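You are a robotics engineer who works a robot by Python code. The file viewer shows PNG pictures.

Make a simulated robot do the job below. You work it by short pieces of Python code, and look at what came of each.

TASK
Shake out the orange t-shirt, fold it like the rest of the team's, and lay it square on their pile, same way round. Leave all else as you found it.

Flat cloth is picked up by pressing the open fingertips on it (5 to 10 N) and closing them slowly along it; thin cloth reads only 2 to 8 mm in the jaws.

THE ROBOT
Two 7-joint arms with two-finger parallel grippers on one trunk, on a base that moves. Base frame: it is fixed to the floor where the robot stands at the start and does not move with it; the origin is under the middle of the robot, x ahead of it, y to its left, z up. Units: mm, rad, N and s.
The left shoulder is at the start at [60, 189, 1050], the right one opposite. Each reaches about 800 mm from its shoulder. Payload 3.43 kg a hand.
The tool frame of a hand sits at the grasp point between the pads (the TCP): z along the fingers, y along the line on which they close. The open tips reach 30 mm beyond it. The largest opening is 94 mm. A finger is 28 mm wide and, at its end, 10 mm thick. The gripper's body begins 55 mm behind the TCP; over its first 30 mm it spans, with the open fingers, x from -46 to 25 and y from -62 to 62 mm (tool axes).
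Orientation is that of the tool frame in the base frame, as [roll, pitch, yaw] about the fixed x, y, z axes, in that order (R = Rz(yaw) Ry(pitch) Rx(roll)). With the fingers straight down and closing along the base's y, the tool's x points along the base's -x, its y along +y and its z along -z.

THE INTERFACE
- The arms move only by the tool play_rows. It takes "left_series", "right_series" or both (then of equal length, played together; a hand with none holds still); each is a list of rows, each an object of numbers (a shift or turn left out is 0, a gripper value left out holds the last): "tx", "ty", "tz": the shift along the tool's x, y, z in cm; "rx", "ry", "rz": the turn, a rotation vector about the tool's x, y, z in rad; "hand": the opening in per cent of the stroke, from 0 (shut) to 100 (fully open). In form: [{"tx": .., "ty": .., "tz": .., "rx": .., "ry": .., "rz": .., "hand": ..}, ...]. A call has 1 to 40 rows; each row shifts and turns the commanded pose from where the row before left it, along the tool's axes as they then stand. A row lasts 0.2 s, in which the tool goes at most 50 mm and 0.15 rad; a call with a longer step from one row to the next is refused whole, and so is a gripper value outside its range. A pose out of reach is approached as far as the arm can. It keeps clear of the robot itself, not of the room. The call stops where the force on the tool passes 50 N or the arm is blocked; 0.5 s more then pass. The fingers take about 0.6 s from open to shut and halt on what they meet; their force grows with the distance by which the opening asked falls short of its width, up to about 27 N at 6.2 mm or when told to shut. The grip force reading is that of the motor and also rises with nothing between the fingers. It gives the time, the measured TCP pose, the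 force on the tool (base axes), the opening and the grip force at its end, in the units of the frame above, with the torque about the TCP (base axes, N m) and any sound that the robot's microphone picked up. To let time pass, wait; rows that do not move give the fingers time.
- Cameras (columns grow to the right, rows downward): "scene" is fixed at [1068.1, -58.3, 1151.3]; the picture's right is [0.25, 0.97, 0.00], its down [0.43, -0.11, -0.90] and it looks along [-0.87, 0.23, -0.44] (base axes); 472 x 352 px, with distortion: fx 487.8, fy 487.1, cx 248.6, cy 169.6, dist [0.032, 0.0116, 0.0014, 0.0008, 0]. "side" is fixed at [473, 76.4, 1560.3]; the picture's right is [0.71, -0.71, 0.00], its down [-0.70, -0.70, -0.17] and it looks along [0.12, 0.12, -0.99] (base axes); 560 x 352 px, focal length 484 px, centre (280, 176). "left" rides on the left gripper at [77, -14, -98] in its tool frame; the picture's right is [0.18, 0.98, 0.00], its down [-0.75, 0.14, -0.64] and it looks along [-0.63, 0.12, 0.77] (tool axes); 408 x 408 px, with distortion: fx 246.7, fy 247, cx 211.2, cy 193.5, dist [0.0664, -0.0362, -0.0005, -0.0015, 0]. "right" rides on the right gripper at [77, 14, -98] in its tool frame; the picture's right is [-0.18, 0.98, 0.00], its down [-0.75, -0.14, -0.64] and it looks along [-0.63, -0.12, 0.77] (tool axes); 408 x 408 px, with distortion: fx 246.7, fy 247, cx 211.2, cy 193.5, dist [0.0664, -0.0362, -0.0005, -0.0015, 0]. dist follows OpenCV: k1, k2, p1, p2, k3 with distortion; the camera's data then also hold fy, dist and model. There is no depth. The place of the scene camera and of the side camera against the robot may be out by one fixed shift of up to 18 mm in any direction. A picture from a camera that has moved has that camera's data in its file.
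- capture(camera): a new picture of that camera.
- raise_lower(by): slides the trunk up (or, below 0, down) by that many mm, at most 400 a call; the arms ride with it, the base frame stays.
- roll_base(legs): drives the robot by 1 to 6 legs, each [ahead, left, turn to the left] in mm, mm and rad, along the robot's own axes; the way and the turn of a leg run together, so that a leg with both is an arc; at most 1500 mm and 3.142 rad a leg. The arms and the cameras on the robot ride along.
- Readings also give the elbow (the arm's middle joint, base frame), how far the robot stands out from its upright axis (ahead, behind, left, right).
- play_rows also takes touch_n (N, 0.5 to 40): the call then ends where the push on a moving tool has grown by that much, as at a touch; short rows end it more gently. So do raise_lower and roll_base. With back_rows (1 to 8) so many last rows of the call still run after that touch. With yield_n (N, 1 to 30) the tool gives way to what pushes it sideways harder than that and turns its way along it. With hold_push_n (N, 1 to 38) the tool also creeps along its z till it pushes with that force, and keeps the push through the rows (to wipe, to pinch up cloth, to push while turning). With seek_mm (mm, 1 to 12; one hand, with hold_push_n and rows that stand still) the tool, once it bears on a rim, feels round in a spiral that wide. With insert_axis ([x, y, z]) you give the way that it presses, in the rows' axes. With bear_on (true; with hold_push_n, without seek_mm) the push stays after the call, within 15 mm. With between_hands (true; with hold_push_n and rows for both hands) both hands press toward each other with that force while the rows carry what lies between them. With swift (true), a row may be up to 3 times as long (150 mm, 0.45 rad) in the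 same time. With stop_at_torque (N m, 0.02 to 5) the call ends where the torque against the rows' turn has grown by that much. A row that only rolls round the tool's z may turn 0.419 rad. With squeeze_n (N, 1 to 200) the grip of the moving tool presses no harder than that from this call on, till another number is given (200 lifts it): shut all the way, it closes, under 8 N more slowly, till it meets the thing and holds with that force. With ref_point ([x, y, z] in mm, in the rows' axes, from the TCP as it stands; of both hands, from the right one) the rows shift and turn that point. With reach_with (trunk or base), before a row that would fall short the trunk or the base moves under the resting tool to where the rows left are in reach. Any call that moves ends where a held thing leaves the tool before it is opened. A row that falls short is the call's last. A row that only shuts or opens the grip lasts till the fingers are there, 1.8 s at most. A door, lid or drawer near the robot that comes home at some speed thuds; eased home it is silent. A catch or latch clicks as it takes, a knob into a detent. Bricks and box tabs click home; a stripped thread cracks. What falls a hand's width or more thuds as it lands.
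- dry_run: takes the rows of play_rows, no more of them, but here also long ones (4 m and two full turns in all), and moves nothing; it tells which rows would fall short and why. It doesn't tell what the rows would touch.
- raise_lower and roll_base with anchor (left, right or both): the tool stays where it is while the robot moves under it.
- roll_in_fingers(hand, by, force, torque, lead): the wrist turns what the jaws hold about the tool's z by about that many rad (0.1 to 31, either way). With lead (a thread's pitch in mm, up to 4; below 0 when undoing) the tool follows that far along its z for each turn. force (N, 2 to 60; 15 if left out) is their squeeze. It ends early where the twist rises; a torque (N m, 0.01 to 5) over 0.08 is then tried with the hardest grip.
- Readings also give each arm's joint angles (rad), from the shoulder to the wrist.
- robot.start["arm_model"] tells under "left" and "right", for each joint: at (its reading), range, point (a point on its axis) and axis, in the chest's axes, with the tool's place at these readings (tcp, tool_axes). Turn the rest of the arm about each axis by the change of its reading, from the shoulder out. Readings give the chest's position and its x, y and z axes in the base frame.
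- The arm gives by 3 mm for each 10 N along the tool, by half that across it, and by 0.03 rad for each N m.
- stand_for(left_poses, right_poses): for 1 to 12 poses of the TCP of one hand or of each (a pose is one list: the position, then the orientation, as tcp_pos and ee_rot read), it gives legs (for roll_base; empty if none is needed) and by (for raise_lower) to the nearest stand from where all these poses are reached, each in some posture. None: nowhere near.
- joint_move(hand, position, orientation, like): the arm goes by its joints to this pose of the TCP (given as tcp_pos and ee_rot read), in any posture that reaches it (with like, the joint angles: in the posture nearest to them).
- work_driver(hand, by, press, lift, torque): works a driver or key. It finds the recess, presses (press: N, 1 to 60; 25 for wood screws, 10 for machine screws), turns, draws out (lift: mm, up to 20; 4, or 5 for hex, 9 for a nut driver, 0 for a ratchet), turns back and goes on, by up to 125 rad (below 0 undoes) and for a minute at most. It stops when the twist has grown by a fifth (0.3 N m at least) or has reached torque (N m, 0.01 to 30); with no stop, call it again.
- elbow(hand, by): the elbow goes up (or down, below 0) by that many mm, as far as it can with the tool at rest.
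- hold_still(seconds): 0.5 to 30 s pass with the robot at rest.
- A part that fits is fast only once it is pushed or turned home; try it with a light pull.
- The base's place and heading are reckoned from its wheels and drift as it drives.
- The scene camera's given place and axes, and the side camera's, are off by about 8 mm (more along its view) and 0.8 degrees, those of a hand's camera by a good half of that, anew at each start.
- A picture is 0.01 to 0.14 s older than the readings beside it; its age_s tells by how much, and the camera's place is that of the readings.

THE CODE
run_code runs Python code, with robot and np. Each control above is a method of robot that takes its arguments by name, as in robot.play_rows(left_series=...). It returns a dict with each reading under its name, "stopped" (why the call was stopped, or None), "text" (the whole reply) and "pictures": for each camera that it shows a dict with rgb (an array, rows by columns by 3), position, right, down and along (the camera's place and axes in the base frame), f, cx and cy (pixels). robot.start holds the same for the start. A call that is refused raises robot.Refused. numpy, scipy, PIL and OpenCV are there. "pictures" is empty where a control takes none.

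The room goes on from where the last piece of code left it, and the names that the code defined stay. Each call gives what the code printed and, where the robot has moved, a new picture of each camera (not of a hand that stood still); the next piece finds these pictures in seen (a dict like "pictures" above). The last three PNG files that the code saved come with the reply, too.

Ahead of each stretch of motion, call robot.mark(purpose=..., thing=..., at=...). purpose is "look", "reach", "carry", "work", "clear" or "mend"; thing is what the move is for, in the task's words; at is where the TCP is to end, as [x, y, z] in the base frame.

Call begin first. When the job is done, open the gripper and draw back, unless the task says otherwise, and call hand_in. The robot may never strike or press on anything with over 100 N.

Request:
begin()

```text
The code runs in /workdir/runs/start0.
time: 0.0
left_tcp_pos: [435.0, 274.0, 1001.0]
left_ee_rot: [3.141, -0.002, 3.141]
left_contact_force: [-0.1, -0.1, -0.4]
left_moment: [-0.01, -0.01, 0.03]
left_width: 94.0
left_grasp_force: 0.0
left_joint angles: [0.223, 0.302, 0.105, 1.773, 0.0, 0.96, -0.223]
left_elbow: [196.4, 218.0, 1332.6]
right_tcp_pos: [344.8, -60.8, 968.8]
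right_ee_rot: [-3.141, -0.002, -3.141]
right_contact_force: [0.0, -0.3, -0.8]
right_moment: [0.03, -0.06, 0.04]
right_width: 94.1
right_grasp_force: 0.0
right_joint angles: [-0.422, 0.063, 0.293, 2.014, 0.0, 0.771, 0.422]
right_elbow: [147.6, -147.2, 1344.0]
trunk travel left (down, up): [-622.0, 368.0]
robot x, y, heading: [3.1, -0.1, -0.005]
stands out: [482.0, 230.0, 336.0, 275.0]
chest position: [1.7, -0.1, 1048.9]
chest axes: [[1.0, 0.0, -0.0012], [0.0, 1.0, -0.0005], [0.0012, 0.0005, 1.0]]
at 0 s; pictures: scene, right, left, side
```

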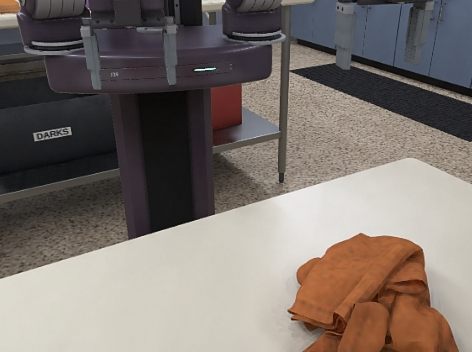

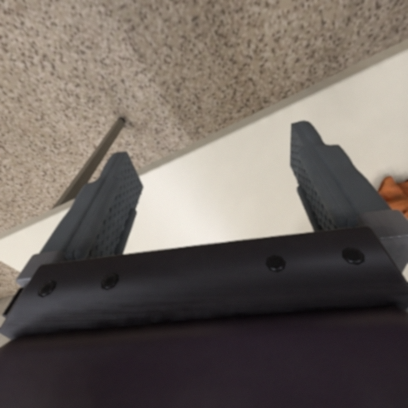

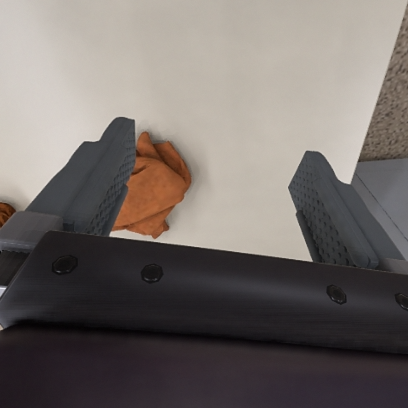

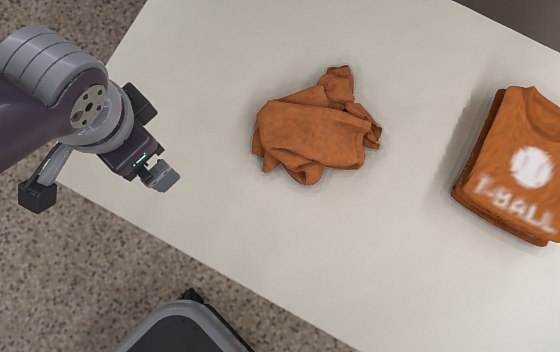

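```python
import numpy as np, cv2
from PIL import Image
s=robot.start
for k,v in s.items():
    if k not in('pictures','text'): print(k,v)
for k,p in s['pictures'].items():
    print(k,{a:(b if a!='rgb' else b.shape) for a,b in p.items()})
def big(img,name,k=3,box=None):
    im=Image.fromarray(np.asarray(img).astype(np.uint8))
    if box: im=im.crop(box)
    im=im.resize((int(im.width*k),int(im.height*k)),Image.LANCZOS); im.save(name)
big(s['pictures']['side']['rgb'],'side.png',2.5)
big(s['pictures']['scene']['rgb'],'scene.png',2.5)
print([m for m in dir(robot) if not m.startswith('_')])
```

```text
stopped None
time 0.0
left_tcp_pos [435.0, 274.0, 1001.0]
left_ee_rot [3.141, -0.002, 3.141]
left_contact_force [-0.1, -0.1, -0.4]
left_moment [-0.01, -0.01, 0.03]
left_width 94.0
left_grasp_force 0.0
left_joint angles [0.223, 0.302, 0.105, 1.773, 0.0, 0.96, -0.223]
left_elbow [196.4, 218.0, 1332.6]
right_tcp_pos [344.8, -60.8, 968.8]
right_ee_rot [-3.141, -0.002, -3.141]
right_contact_force [0.0, -0.3, -0.8]
right_moment [0.03, -0.06, 0.04]
right_width 94.1
right_grasp_force 0.0
right_joint angles [-0.422, 0.063, 0.293, 2.014, 0.0, 0.771, 0.422]
right_elbow [147.6, -147.2, 1344.0]
trunk travel left (down, up) [-622.0, 368.0]
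robot x, y, heading [3.1, -0.1, -0.005]
stands out [482.0, 230.0, 336.0, 275.0]
chest position [1.7, -0.1, 1048.9]
chest axes [[1.0, 0.0, -0.0012], [0.0, 1.0, -0.0005], [0.0012, 0.0005, 1.0]]
arm_model {'left': {'at': [0.22288, 0.30281, 0.10524, 1.77343, 0.0, 0.96011, -0.22288], 'range': [[-2.25147, 2.25147], [-0.31416, 2.70526], [-0.45379, 1.65806], [0.03491, 2.56563], [-2.86234, 2.86234], [-2.00713, 0.95993], [-3.00197, 3.00197]], 'point': [[58.9, 188.3, -99.4], [58.7, 188.3, 0.6], [104.7, 198.6, 152.2], [197.1, 219.5, 284.3], [285.6, 239.6, 263.2], [432.7, 273.0, 157.9], [432.8, 273.0, 87.9]], 'axis': [[-0.0012, -0.0005, 1.0], [-0.221, 0.9753, 0.0003], [-0.221, 0.9753, 0.0003], [-0.221, 0.9753, 0.0003], [-0.7997, -0.1814, 0.5723], [-0.2209, 0.9753, 0.0003], [-0.0013, -0.0006, 1.0]], 'slides': [False, False, False, False, False, False, False], 'tcp': [433.0, 273.1, -47.1], 'tool_axes': [[-1.0, 0.0001, -0.0013], [0.0001, 1.0, 0.0006], [0.0013, 0.0006, -1.0]]}, 'right': {'at': [-0.42254, 0.06266, 0.29234, 2.01498, 0.0, 0.77161, 0.42254], 'range': [[-2.25147, 2.25147], [-0.31416, 2.70526], [-0.45379, 1.65806], [0.03491, 2.56563], [-2.86234, 2.86234], [-2.00713, 0.95993], [-3.00197, 3.00197]], 'point': [[58.9, -189.3, -99.6], [58.7, -189.4, 0.4], [67.6, -185.4, 158.8], [147.4, -149.5, 295.7], [225.2, -114.5, 258.0], [342.3, -61.9, 126.3], [342.4, -61.8, 56.3]], 'axis': [[0.0012, 0.0005, -1.0], [-0.4101, 0.912, 0.0], [-0.4101, 0.912, 0.0], [-0.4101, 0.912, 0.0], [0.6368, 0.2863, -0.7158], [-0.4101, 0.912, 0.0], [0.0013, 0.0005, -1.0]], 'slides': [False, False, False, False, False, False, False], 'tcp': [342.6, -61.8, -78.7], 'tool_axes': [[-1.0, -0.0001, -0.0013], [-0.0001, 1.0, 0.0005], [0.0013, 0.0005, -1.0]]}}
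scene {'position': array([1068.1,  -58.3, 1151.3]), 'right': array([0.2532, 0.9674, 0.    ]), 'down': array([ 0.4272, -0.1118, -0.8972]), 'along': array([-0.868 ,  0.2272, -0.4415]), 'f': 487.8, 'cx': 248.6, 'cy': 169.6, 'fy': 487.1, 'dist': array([0.032 , 0.0116, 0.0014, 0.0008, 0.    ]), 'model': 'radial', 'age_s': 0.122, 'rgb': (352, 472, 3)}
right {'position': array([ 268.1,  -45.7, 1066.4]), 'right': array([ 1.843e-01,  9.828e-01, -2.000e-04]), 'down': array([ 0.754 , -0.1413,  0.6415]), 'along': array([ 0.6305, -0.1184, -0.7672]), 'f': 246.7, 'cx': 211.2, 'cy': 193.5, 'fy': 247.0, 'dist': array([ 0.0664, -0.0362, -0.0005, -0.0015,  0.    ]), 'model': 'radial', 'age_s': 0.108, 'rgb': (408, 408, 3)}
left {'position': array([ 359. ,  259.6, 1097.4]), 'right': array([-0.1828,  0.9831, -0.001 ]), 'down': array([0.7535, 0.1407, 0.6422]), 'along': array([ 0.6315,  0.1168, -0.7666]), 'f': 246.7, 'cx': 211.2, 'cy': 193.5, 'fy': 247.0, 'dist': array([ 0.0664, -0.0362, -0.0005, -0.0015,  0.    ]), 'model': 'radial', 'age_s': 0.135, 'rgb': (408, 408, 3)}
side {'position': array([ 473. ,   76.4, 1560.3]), 'right': array([ 0.7086, -0.7057,  0.    ]), 'down': array([-0.6956, -0.6984, -0.1684]), 'along': array([ 0.1189,  0.1193, -0.9857]), 'f': 483.6, 'cx': 280.0, 'cy': 176.0, 'age_s': 0.107, 'rgb': (352, 560, 3)}
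['Refused', 'start']
at 0 s; pictures: side.png, scene.png
```

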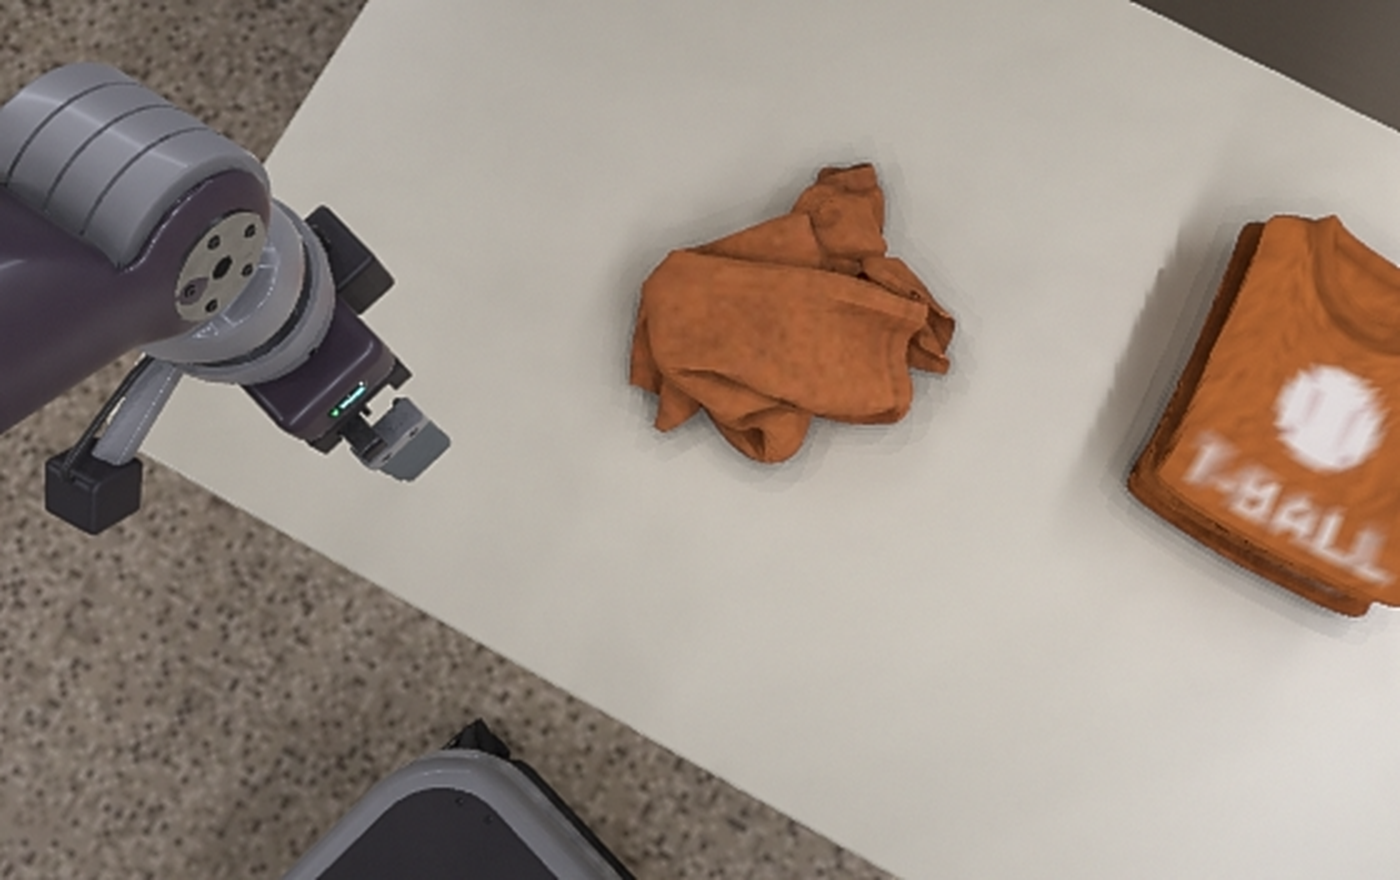

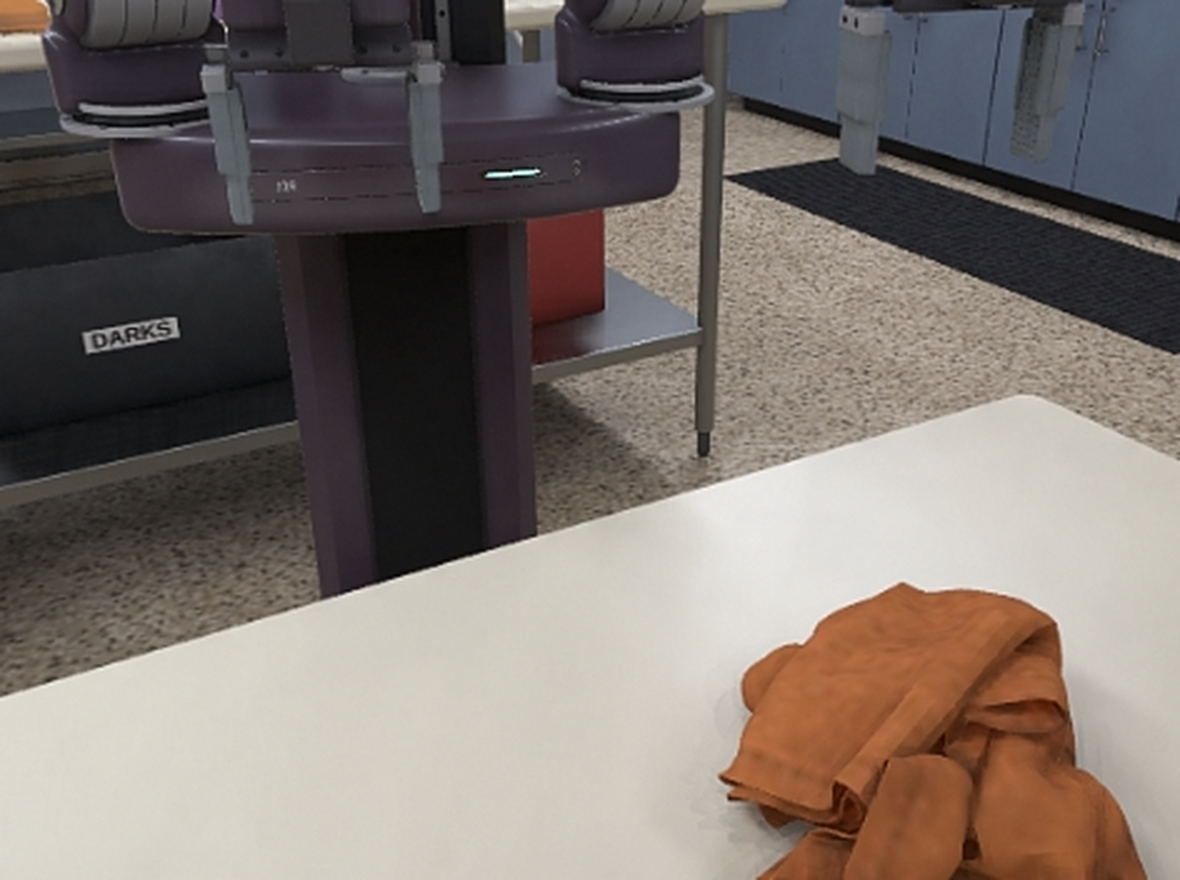

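```python
from scipy.spatial.transform import Rotation as Rot
def Kd(p):
    K=np.array([[p['f'],0,p['cx']],[0,p.get('fy',p['f']),p['cy']],[0,0,1.]])
    d=np.array(p.get('dist',np.zeros(5)),float)
    return K,d
def Rc(p): return np.array([p['right'],p['down'],p['along']],float)
def ray(p,uv):
    K,d=Kd(p)
    n=cv2.undistortPoints(np.array([[uv]],float),K,d)[0,0]
    v=Rc(p).T@np.array([n[0],n[1],1.]); return np.array(p['position'],float),v/np.linalg.norm(v)
def onz(p,uv,z):
    o,v=ray(p,uv); return o+v*(z-o[2])/v[2]
def proj(p,P):
    P=np.atleast_2d(np.array(P,float)); K,d=Kd(p)
    c=(P-np.array(p['position']))@Rc(p).T
    z=c[:,2]; x=c[:,0]/z; y=c[:,1]/z; r2=x*x+y*y
    rad=1+d[0]*r2+d[1]*r2**2+d[4]*r2**3
    xd=x*rad+2*d[2]*x*y+d[3]*(r2+2*x*x); yd=y*rad+d[2]*(r2+2*y*y)+2*d[3]*x*y
    uv=np.stack([K[0,0]*xd+K[0,2],K[1,1]*yd+K[1,2]],1)
    uv[(z<=0)|(r2>2.2)]=-1000
    return uv
def tri(*obs):
    A=np.zeros((3,3));b=np.zeros(3);rs=[]
    for p,uv in obs:
        o,v=ray(p,uv);M=np.eye(3)-np.outer(v,v);A+=M;b+=M@o;rs.append((o,M))
    X=np.linalg.solve(A,b); return X,[round(float(np.linalg.norm(M@(X-o))),1) for o,M in rs]
P0=s['pictures']
big(P0['left']['rgb'],'left.png',2.5)
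big(P0['right']['rgb'],'right.png',2.5)
print('sleeve corner',tri((P0['scene'],(722/2.5,778/2.5)),(P0['side'],(905/2.5,418/2.5))))
for z in (700,750,780,800,850):
    print(z,'scene edge',onz(P0['scene'],(0,697/2.5),z).round(),onz(P0['scene'],(1015/2.5,396/2.5),z).round(),onz(P0['scene'],(1180/2.5,462/2.5),z).round(),
      'side',onz(P0['side'],(147/2.5,457/2.5),z).round(),onz(P0['side'],(895/2.5,878/2.5),z).round(),onz(P0['side'],(368/2.5,0),z).round(),onz(P0['side'],(1130/2.5,0),z).round(),onz(P0['side'],(559,130/2.5),z).round())
    print('   right',onz(P0['right'],(0,238),z).round(),onz(P0['right'],(407,52),z).round(),'left',onz(P0['left'],(407,8),z).round(),onz(P0['left'],(354,178),z).round())
```

```text
sleeve corner (array([675.68822984,  88.24741697, 771.41939657]), [2.0, 2.0])
700 scene edge [ 433. -260.  700.] [214. 521. 700.] [356. 580. 700.] side [286. 453. 700.] [ 458. -127.  700.] [638. 604. 700.] [1054.  190.  700.] [1117.  -23.  700.]
   right [ 609. -582.  700.] [383. 189. 700.] left [340. 509. 700.] [596. 589. 700.]
750 scene edge [ 503. -237.  750.] [309. 457. 750.] [435. 509. 750.] side [297. 431. 750.] [ 458. -115.  750.] [629. 574. 750.] [1020.  184.  750.] [1080.  -17.  750.]
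   right [ 563. -509.  750.] [368. 157. 750.] left [342. 477. 750.] [566. 548. 750.]
780 scene edge [ 545. -224.  780.] [365. 419. 780.] [482. 467. 780.] side [303. 418. 780.] [ 459. -108.  780.] [623. 555. 780.] [1000.  180.  780.] [1058.  -14.  780.]
   right [ 535. -465.  780.] [358. 138. 780.] left [343. 459. 780.] [548. 523. 780.]
800 scene edge [ 574. -215.  800.] [403. 393. 800.] [514. 438. 800.] side [308. 409. 800.] [ 459. -103.  800.] [619. 543. 800.] [986. 177. 800.] [1043.  -11.  800.]
   right [ 516. -435.  800.] [352. 125. 800.] left [344. 446. 800.] [536. 506. 800.]
850 scene edge [ 644. -193.  850.] [498. 329. 850.] [593. 368. 850.] side [318. 387. 850.] [460. -92. 850.] [609. 512. 850.] [953. 171. 850.] [1005.   -6.  850.]
   right [ 470. -362.  850.] [336.  93. 850.] left [347. 415. 850.] [506. 465. 850.]
at 0 s; pictures: left.png, right.png
```

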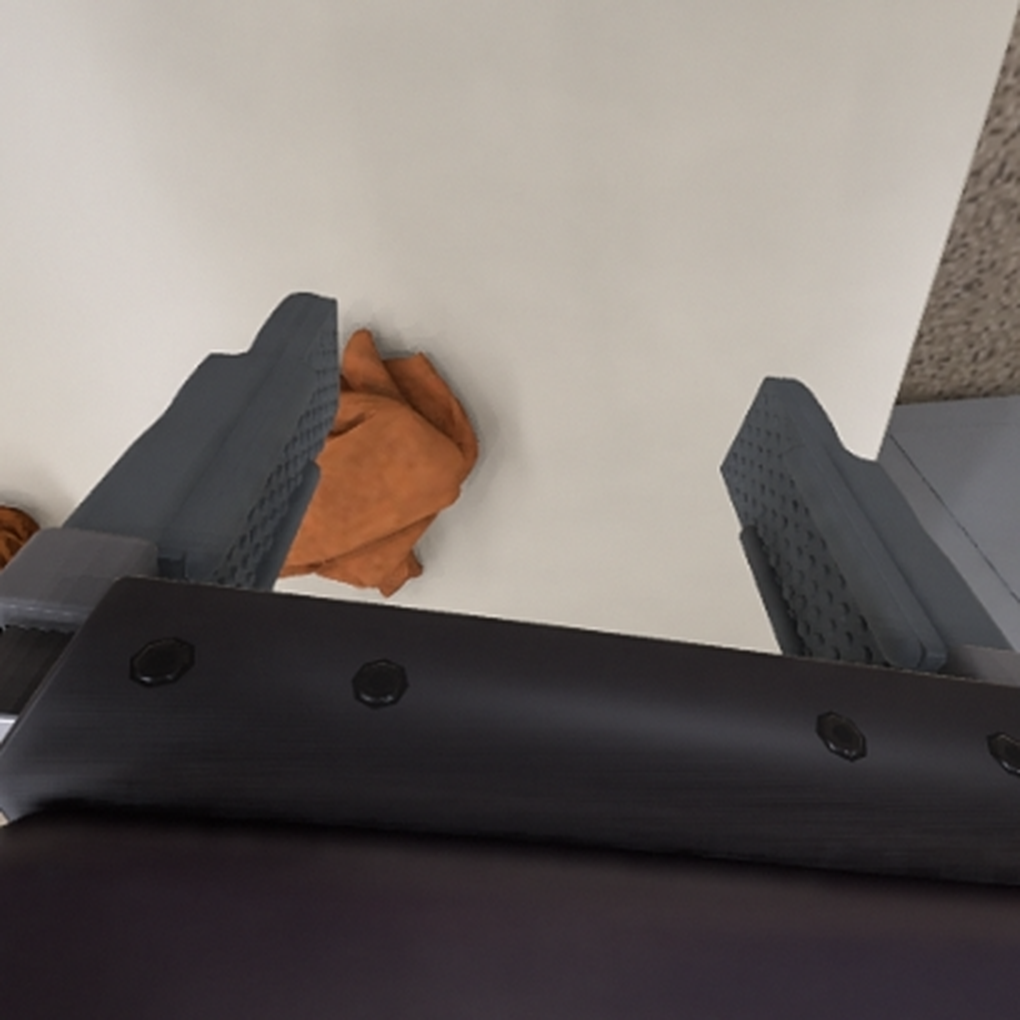

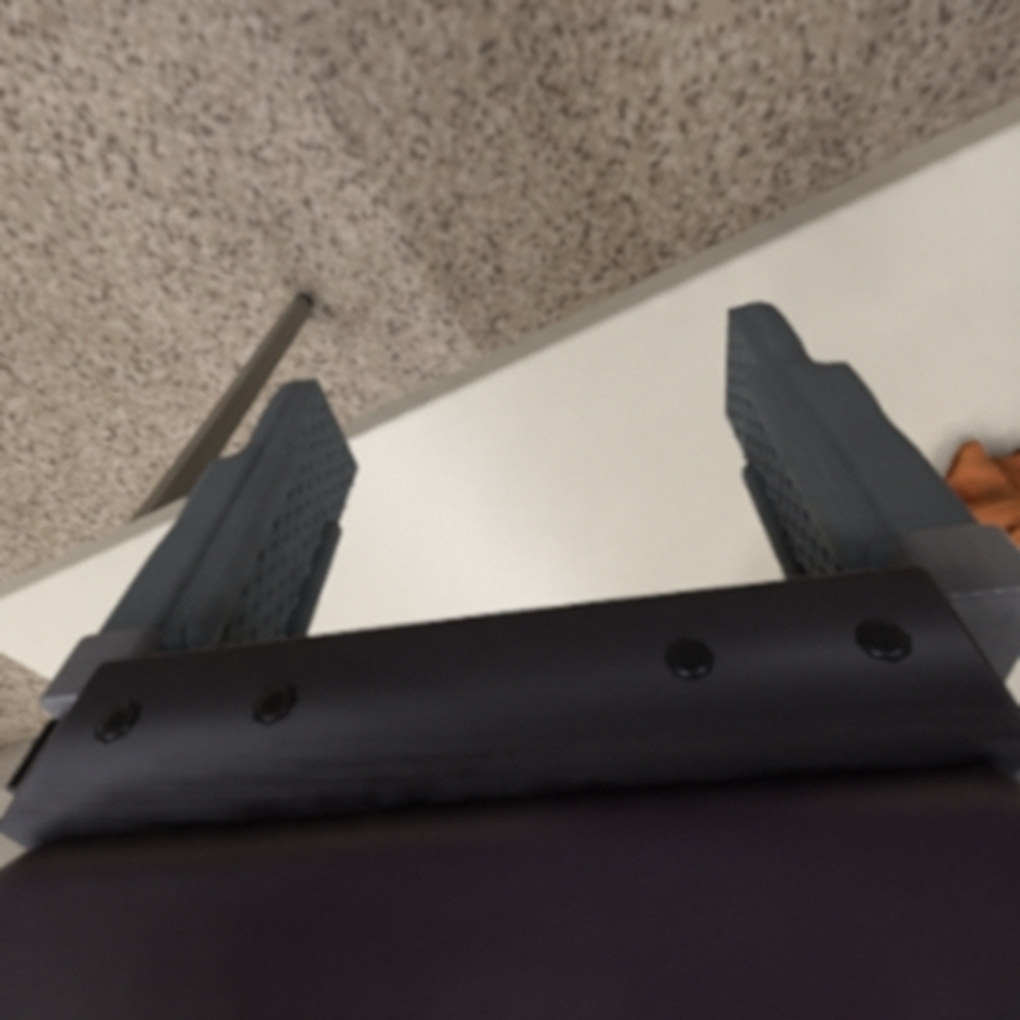

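```python
from PIL import ImageDraw
TH=np.radians(16.4); ZT=745.
def T2B(a,b,z=0):  # a: away from robot, b: left
    return np.array([a*np.cos(TH)-b*np.sin(TH),a*np.sin(TH)+b*np.cos(TH),z])
def B2T(P):
    P=np.array(P,float); return np.array([P[0]*np.cos(TH)+P[1]*np.sin(TH),-P[0]*np.sin(TH)+P[1]*np.cos(TH),P[2]])
def ortho(p,z=None,ar=(350,1100),br=(-700,420),k=1.2,name=None,grid=50,pts=None):
    z=ZT if z is None else z
    H=int((ar[1]-ar[0])*k);W=int((br[1]-br[0])*k)
    A=ar[1]-(np.arange(H)+.5)/k;Bb=br[1]-(np.arange(W)+.5)/k
    AA,BB=np.meshgrid(A,Bb,indexing='ij')
    P=np.stack([AA*np.cos(TH)-BB*np.sin(TH),AA*np.sin(TH)+BB*np.cos(TH),np.full_like(AA,z)],-1).reshape(-1,3)
    uv=proj(p,P).reshape(H,W,2).astype(np.float32)
    im=cv2.remap(np.asarray(p['rgb']).astype(np.uint8),uv[...,0],uv[...,1],cv2.INTER_CUBIC)
    raw=im.copy()
    im=Image.fromarray(im)
    if grid:
        d=ImageDraw.Draw(im,'RGBA')
        for a in range(int(np.ceil(ar[0]/grid))*grid,int(ar[1]),grid):
            y=(ar[1]-a)*k; d.line([(0,y),(W,y)],fill=(0,0,255,45)); d.text((2,y-11),str(a),fill=(0,0,255,255))
        for b in range(int(np.ceil(br[0]/grid))*grid,int(br[1]),grid):
            x=(br[1]-b)*k; d.line([(x,0),(x,H)],fill=(0,0,255,45)); d.text((x+2,2),str(b),fill=(0,0,255,255))
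        for q in (pts or []):
            x=(br[1]-q[1])*k;y=(ar[1]-q[0])*k; d.ellipse([x-4,y-4,x+4,y+4],outline=(0,200,0,255),width=2)
    if name: im.save(name)
    return im
ortho(P0['side'],name='o1.png'); ortho(P0['scene'],name='o2.png'); ortho(P0['right'],name='o3.png')
```

```text
at 0 s; pictures: o1.png, o2.png, o3.png
```

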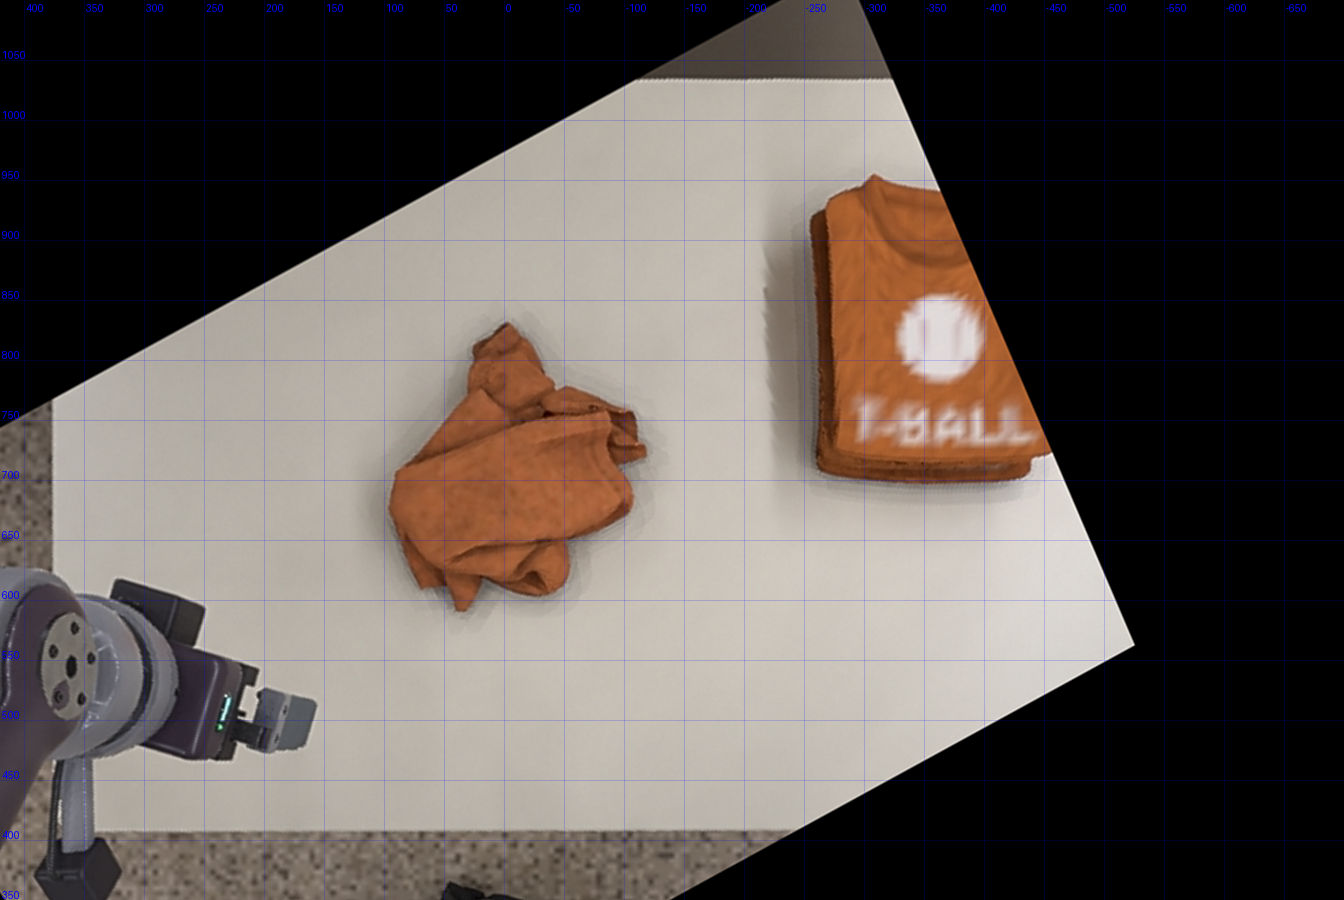

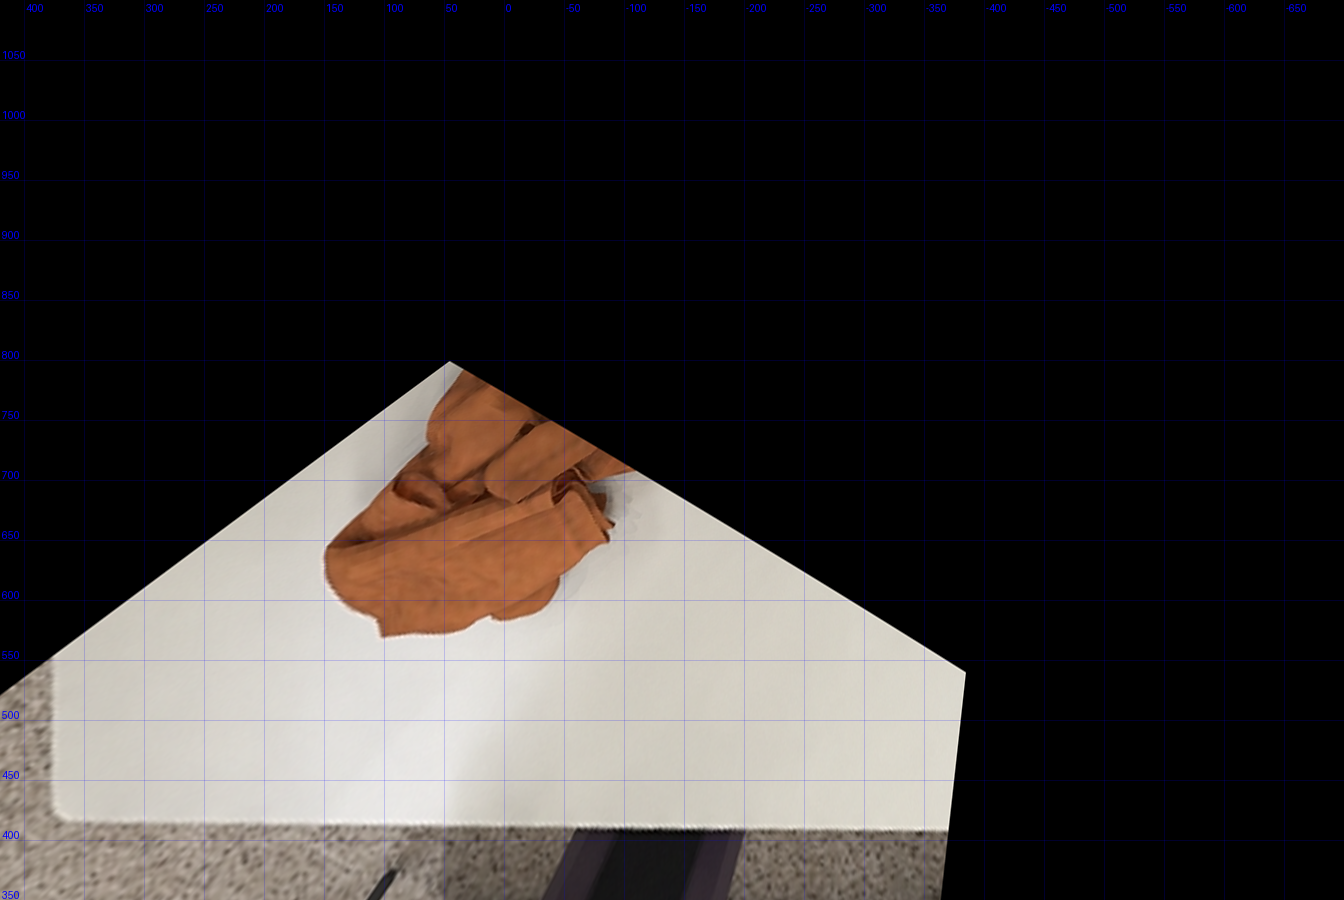

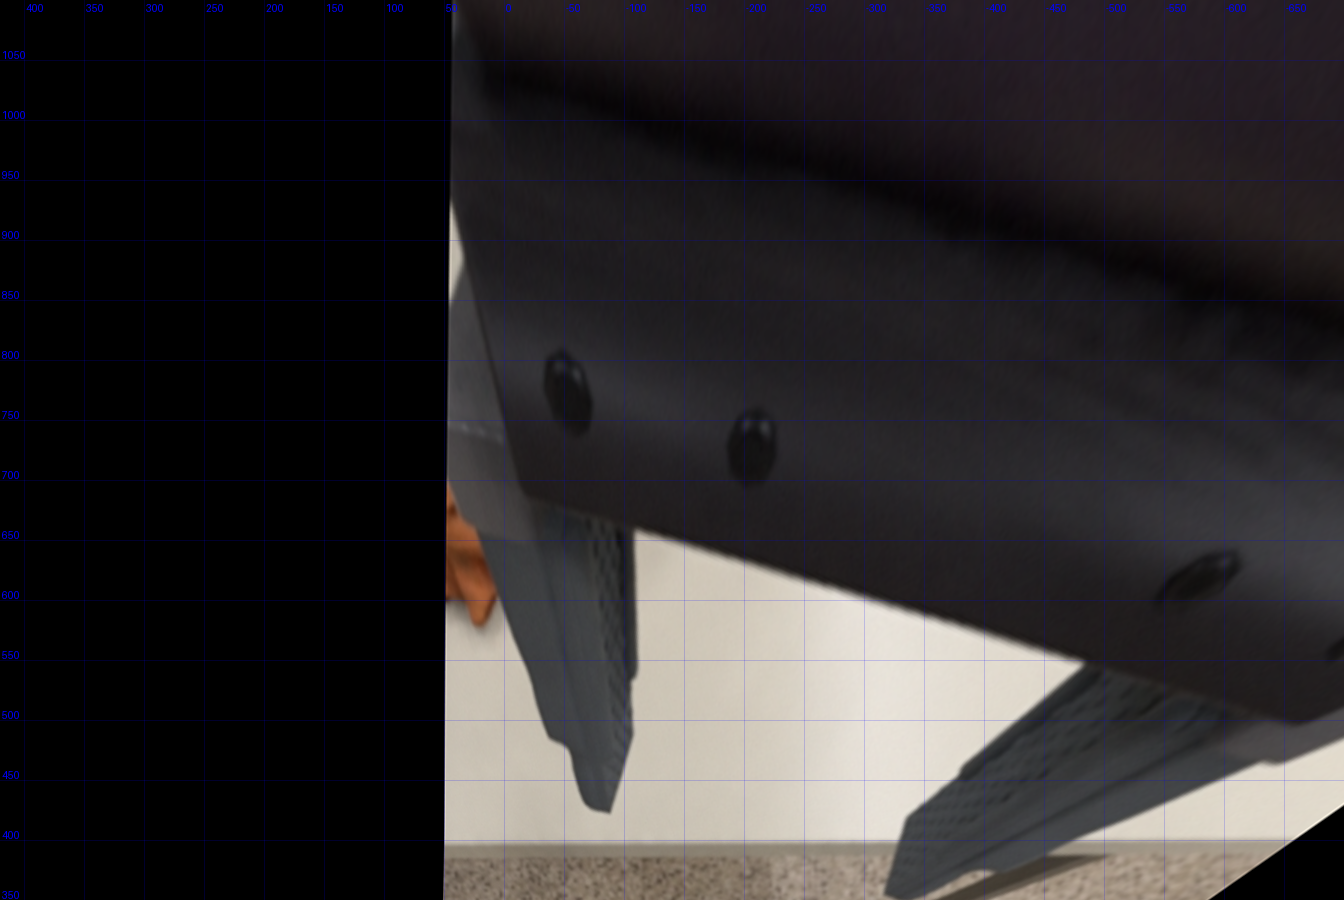

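```python
def cap(cam,n=1):
    ims=[]
    for i in range(n):
        r=robot.capture(camera=cam); p=dict(r['pictures'][cam]); ims.append(np.asarray(p['rgb']).astype(float))
    p['rgb']=np.mean(ims,0).round().astype(np.uint8); return p
def enh(img,name,k,box,lo=20,hi=220):
    im=np.asarray(img).astype(float)[box[1]:box[3],box[0]:box[2]]
    im=np.clip((im-lo)/(hi-lo),0,1)*255
    im=cv2.resize(im.astype(np.uint8),None,fx=k,fy=k,interpolation=cv2.INTER_CUBIC)
    Image.fromarray(im).save(name)
ps=cap('side',4); pc=cap('scene',4)
enh(ps['rgb'],'a.png',7,(235,50,400,200))
enh(pc['rgb'],'b.png',7,(275,220,472,352))
enh(ps['rgb'],'c.png',6,(430,70,560,260))
print(B2T(onz(P0['right'],(123,120),0)))
for z in (150,200,250,300): print(z,onz(ps,(185,300),z).round(),onz(ps,(192,290),z).round(),onz(ps,(115,351),z).round(),onz(ps,(252,351),z).round())
```

```text
[ 479.5800587 -681.2581541    0.       ]
150 [201. 184. 150.] [234. 191. 150.] [-32. 221. 150.] [239. -48. 150.]
200 [210. 181. 200.] [242. 187. 200.] [-14. 216. 200.] [247. -44. 200.]
250 [220. 177. 250.] [251. 183. 250.] [  4. 211. 250.] [255. -39. 250.]
300 [230. 173. 300.] [259. 179. 300.] [ 22. 206. 300.] [264. -35. 300.]
at 0 s; pictures: a.png, b.png, c.png
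```

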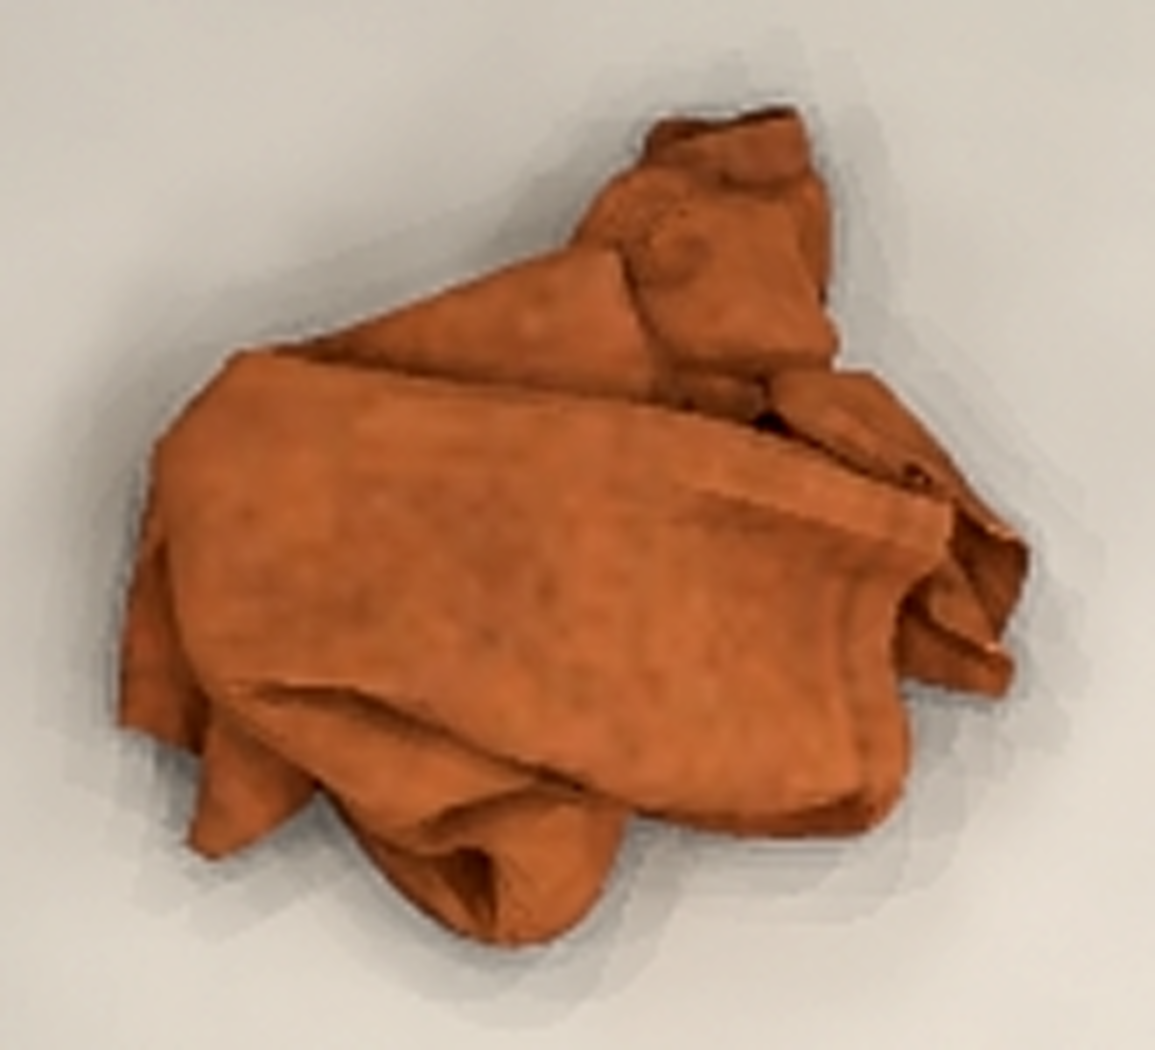

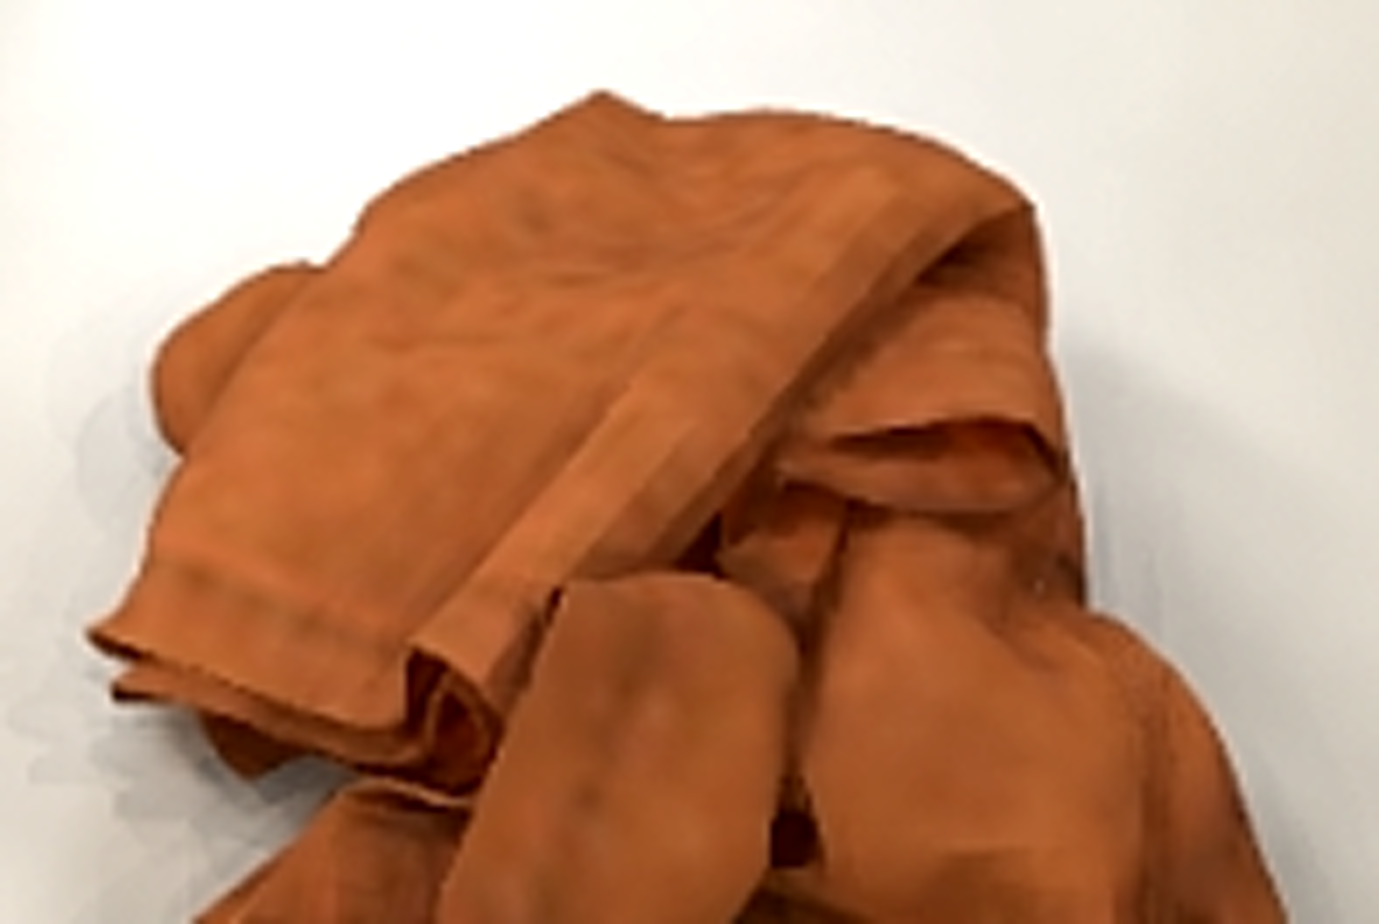

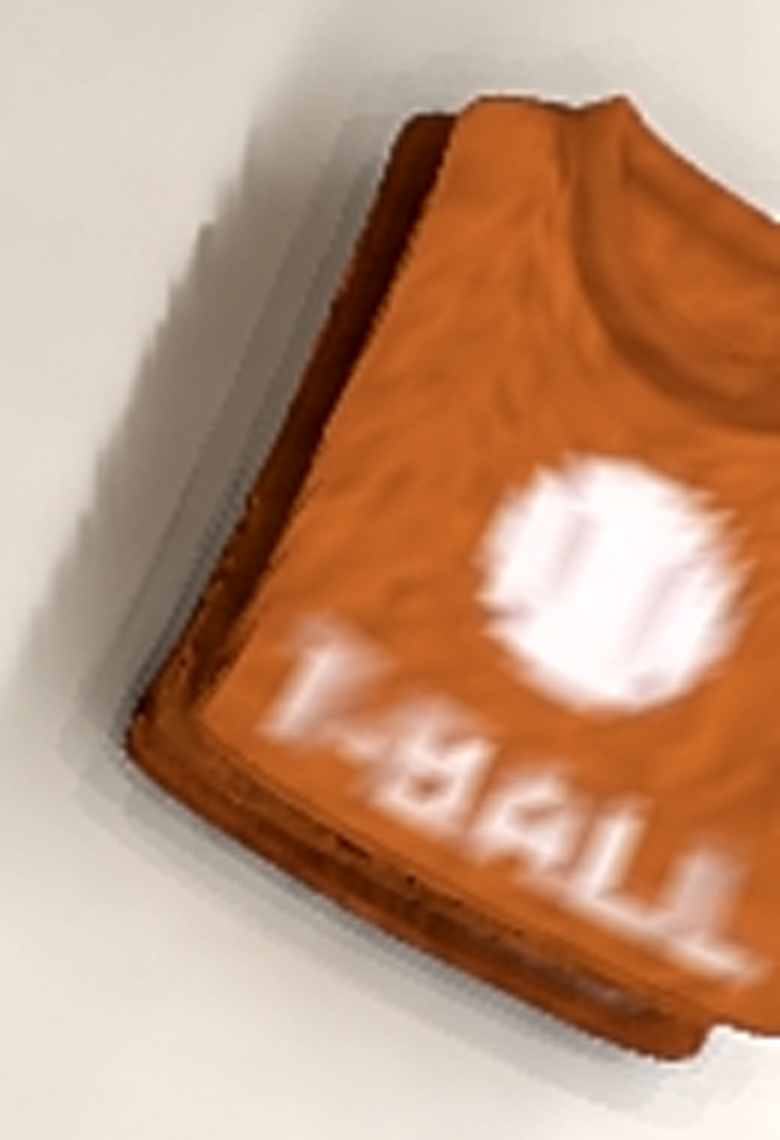

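```python
ST=dict(s)
def upd(r):
    for k,v in r.items():
        if k not in('pictures','text'): ST[k]=v
    return r
def pose(h):
    return np.array(ST[h+'_tcp_pos'],float),Rot.from_euler('xyz',ST[h+'_ee_rot'])
def show(r=None):
    for h in('left','right'):
        p,R=pose(h); M=R.as_matrix()
        print(h,'T',B2T(p).round(1),'z',B2T(M[:,2]).round(2),'x',B2T(M[:,0]).round(2),'w',ST[h+'_width'],'g',ST[h+'_grasp_force'],'F',ST[h+'_contact_force'],'q',ST[h+'_joint angles'])
    bx=ST['robot x, y, heading']
    print('t',ST['time'],'stopped',ST['stopped'],'base',B2T([bx[0],bx[1],0]).round(1)[:2],round(np.degrees(bx[2]-TH),1),'chest',ST['chest position'])
def leg_to(a,b,hd=0):
    x,y,h=ST['robot x, y, heading']; P=T2B(a,b); dh=TH+np.radians(hd)-h
    d=P[:2]-np.array([x,y]); an=-(h+dh/2); d=np.array([[np.cos(an),-np.sin(an)],[np.sin(an),np.cos(an)]])@d
    if abs(dh)>1e-4: d/=np.sin(dh/2)/(dh/2)
    return [float(d[0]),float(d[1]),float(dh)]
RT=Rot.from_euler('z',TH)
DOWN=Rot.from_matrix(np.diag([-1.,1,-1]))
def ori(yaw=0,pitch=0,roll=0):
    # table frame; yaw deg (left +); pitch deg: fingers lean forward (+); roll deg: fingers lean to the hand's left (+)
    return RT*Rot.from_euler('z',yaw,degrees=True)*Rot.from_euler('y',-pitch,degrees=True)*Rot.from_euler('x',roll,degrees=True)*DOWN
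L=leg_to(215,10);print(L)
robot.mark(purpose='reach',thing='orange t-shirt',at=[float(v) for v in T2B(690,-60,970)])
r=upd(robot.roll_base(legs=[L])); show(); print(r['text'])
```

```text
[208.95582386797588, 41.77225414359179, 0.29123399732707]
left T [645.9 292.1 998.7] z [-0. -0. -1.] x [-1.   -0.01  0.  ] w 94.0 g 0.1 F [0.4, 0.5, -0.2] q [0.222, 0.304, 0.105, 1.772, 0.0, 0.962, -0.223]
right T [558.9 -44.7 969.7] z [-0. -0. -1.] x [-1.   -0.01  0.  ] w 94.1 g 0.1 F [0.2, -0.5, 0.2] q [-0.422, 0.063, 0.291, 2.014, 0.0, 0.775, 0.422]
t 2.0 stopped None base [214.2  13.9] 0.3 chest [200.6, 74.3, 1049.6]
time: 2.0
left_tcp_pos: [537.1, 462.6, 998.7]
left_ee_rot: [-3.14, -0.003, -2.849]
left_contact_force: [0.4, 0.5, -0.2]
left_moment: [-0.02, 0.01, -0.02]
left_width: 94.0
left_grasp_force: 0.1
left_joint angles: [0.222, 0.304, 0.105, 1.772, 0.0, 0.962, -0.223]
left_elbow: [327.8, 341.2, 1331.7]
right_tcp_pos: [548.8, 114.9, 969.7]
right_ee_rot: [-3.139, -0.003, -2.85]
right_contact_force: [0.2, -0.5, 0.2]
right_moment: [-0.01, 0.04, 0.0]
right_width: 94.1
right_grasp_force: 0.1
right_joint angles: [-0.422, 0.063, 0.291, 2.014, 0.0, 0.775, 0.422]
right_elbow: [383.5, -29.8, 1346.0]
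trunk travel left (down, up): [-622.0, 368.0]
robot x, y, heading: [201.6, 73.8, 0.292]
stands out: [484.0, 249.0, 336.0, 275.0]
chest position: [200.6, 74.3, 1049.6]
chest axes: [[0.9571, 0.2899, -0.0022], [-0.2899, 0.9571, -0.0008], [0.0019, 0.0014, 1.0]]
at 2 s; pictures: scene, right, left, side
```

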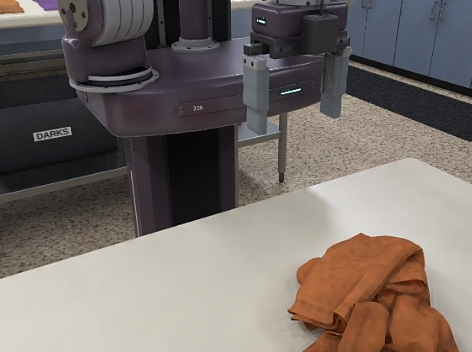

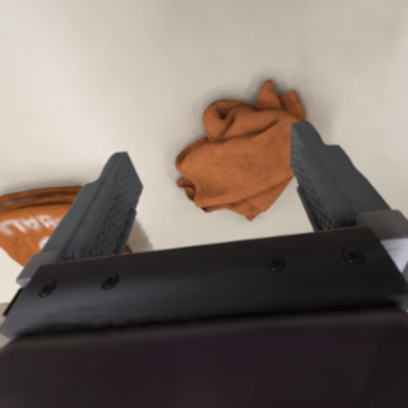

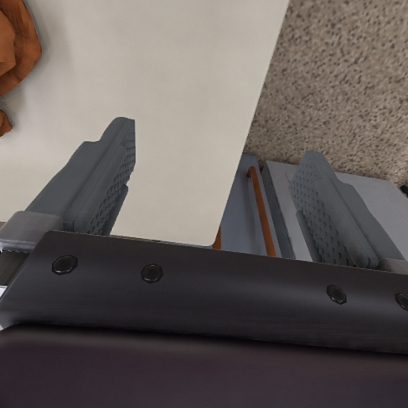

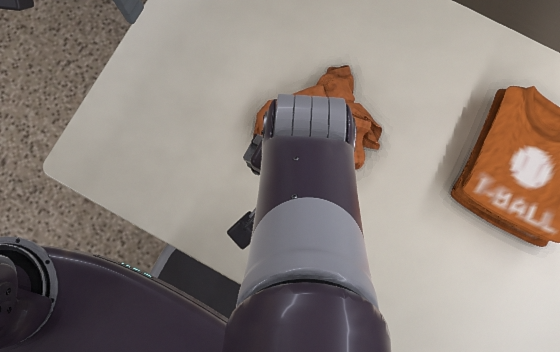

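```python
from scipy.interpolate import CubicSpline, PchipInterpolator
from scipy.spatial.transform import Slerp
def W(a,b,z,R=None,g=None): return (T2B(a,b,z),R,g)
def dense(h,wps,start=None,smooth=True):
    p0,R0=start[:2] if start else pose(h)
    g0=GR[h]
    Ps=[p0];Rs=[R0];Gs=[g0]
    for p,R,g in wps:
        Ps.append(np.array(p,float) if p is not None else Ps[-1]);Rs.append(R if R is not None else Rs[-1]);Gs.append(g if g is not None else Gs[-1])
    return np.array(Ps),Rs,np.array(Gs,float)
GR={'left':100.,'right':100.}
def plan(paths,v=40,w=0.13,ease=True,smooth=True,nmin=1):
    # paths: {hand:[(p,R,g),...]} equal numbers of waypoints; gives {hand:[(p,R,g) per row]}
    D={h:dense(h,wp) for h,wp in paths.items()}
    n=len(next(iter(paths.values())))
    seg=np.zeros(n)
    for h,(Ps,Rs,Gs) in D.items():
        for i in range(n):
            seg[i]=max(seg[i],np.linalg.norm(Ps[i+1]-Ps[i])/v,(Rs[i].inv()*Rs[i+1]).magnitude()/w,1e-3)
    u=np.r_[0,np.cumsum(seg)]
    uu=np.linspace(0,u[-1],600); F={}
    sp=np.zeros(599)
    for h,(Ps,Rs,Gs) in D.items():
        f=PchipInterpolator(u,Ps) if (smooth and n>1) else (lambda t,Ps=Ps:np.stack([np.interp(t,u,Ps[:,k]) for k in range(3)],-1))
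        sl=Slerp(u,Rot.concatenate(Rs)); F[h]=(f,sl,Gs)
        pp=f(uu); rr=sl(uu)
        sp=np.maximum(sp,np.maximum(np.linalg.norm(np.diff(pp,axis=0),axis=1)/v,(rr[:-1].inv()*rr[1:]).magnitude()/w))
    S=np.r_[0,np.cumsum(sp+1e-9)]
    N=max(nmin,int(np.ceil(S[-1]+(1.4 if ease and S[-1]>1 else 0))))
    wt=np.ones(N)
    if ease and N>=4: wt[[0,-1]]=0.5; wt[[1,-2]]=0.85
    elif ease and N==3: wt[[0,-1]]=0.7
    t=np.clip(np.interp(np.cumsum(wt)/wt.sum()*S[-1],S,uu),0,u[-1])
    return {h:[(f(ti),sl(ti),float(np.interp(ti,u,Gs))) for ti in t] for h,(f,sl,Gs) in F.items()}
def torows(h,seq,start=None):
    p,R=start if start else pose(h); rows=[]
    for q,Q,g in seq:
        d=R.inv().apply(q-p)/10; rv=(R.inv()*Q).as_rotvec()
        row=dict(tx=float(d[0]),ty=float(d[1]),tz=float(d[2]),rx=float(rv[0]),ry=float(rv[1]),rz=float(rv[2]))
        if g is not None and abs(g-GRtmp[h])>1e-6: row['hand']=float(np.clip(g,0,100)); GRtmp[h]=g
        rows.append(row); p,R=q,Q
    return rows
GRtmp=dict(GR)
def play(pl,dry=False,**kw):
    global GRtmp
    GRtmp=dict(GR)
    rows={h+'_series':torows(h,seq) for h,seq in pl.items()}
    N=len(next(iter(rows.values())))
    if dry:
        r=robot.dry_run(**{k:v[:40] for k,v in rows.items()}); print(N,'rows:',r['text']); return r
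    for i in range(0,N,40):
        r=upd(robot.play_rows(**{k:v[i:i+40] for k,v in rows.items()},**kw))
        if r['stopped']: print('STOP',r['stopped']); break
    GR.update(GRtmp)
    for h,seq in pl.items():
        e=np.linalg.norm(pose(h)[0]-seq[-1][0])
        if e>4: print(h,'ends',round(e,1),'mm from aim')
    return r
def go(left=None,right=None,v=40,w=0.13,dry=False,smooth=True,ease=True,nmin=1,**kw):
    paths={h:x for h,x in(('left',left),('right',right)) if x}
    return play(plan(paths,v,w,ease,smooth,nmin),dry,**kw)
def mark(purpose,thing,a,b,z): robot.mark(purpose=purpose,thing=thing,at=[round(float(v),1) for v in T2B(a,b,z)])
def triT(*o):
    X,e=tri(*o); return B2T(X).round(1),e
A=lambda x,y:(235+x/7-.5,50+y/7-.5); Bq=lambda x,y:(275+x/7-.5,220+y/7-.5)
print('C1',triT((ps,A(880,825)),(pc,Bq(110,695))))
print('C1b',triT((ps,A(905,780)),(pc,Bq(90,635))))
print('F',triT((ps,A(945,550)),(pc,Bq(410,650))))
print('peak',triT((ps,A(220,690)),(pc,Bq(603,92))))
print('left',triT((ps,A(245,355)),(pc,Bq(1033,205))))
print('sl',triT((ps,A(615,255)),(pc,Bq(1045,430))))
print('low',triT((ps,A(1010,690)),(pc,Bq(350,790))))
print('low2',triT((ps,A(775,380)),(pc,Bq(700,580))))
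pr=cap('right',3); pl_=cap('left',1)
enh(pr['rgb'],'a.png',7,(160,65,320,235))
ortho(pr,name='b.png')
big(pl_['rgb'],'c.png',2.5)
```

```text
C1 (array([ 674.1, -104.3,  760.4]), [1.9, 1.9])
C1b (array([ 679.5, -107.3,  778.7]), [2.6, 2.6])
F (array([726.7, -87.7, 803.5]), [0.6, 0.6])
peak (array([620.7,  46.1, 792.9]), [1.5, 1.5])
left (array([692.5,  78.8, 799.4]), [1.2, 1.2])
sl (array([749.3,  12.4, 817.3]), [1.2, 1.2])
low (array([ 719.4, -107.3,  780. ]), [12.2, 12.2])
low2 (array([740.4, -38.2, 805.1]), [5.3, 5.3])
at 2 s; pictures: a.png, b.png, c.png
```

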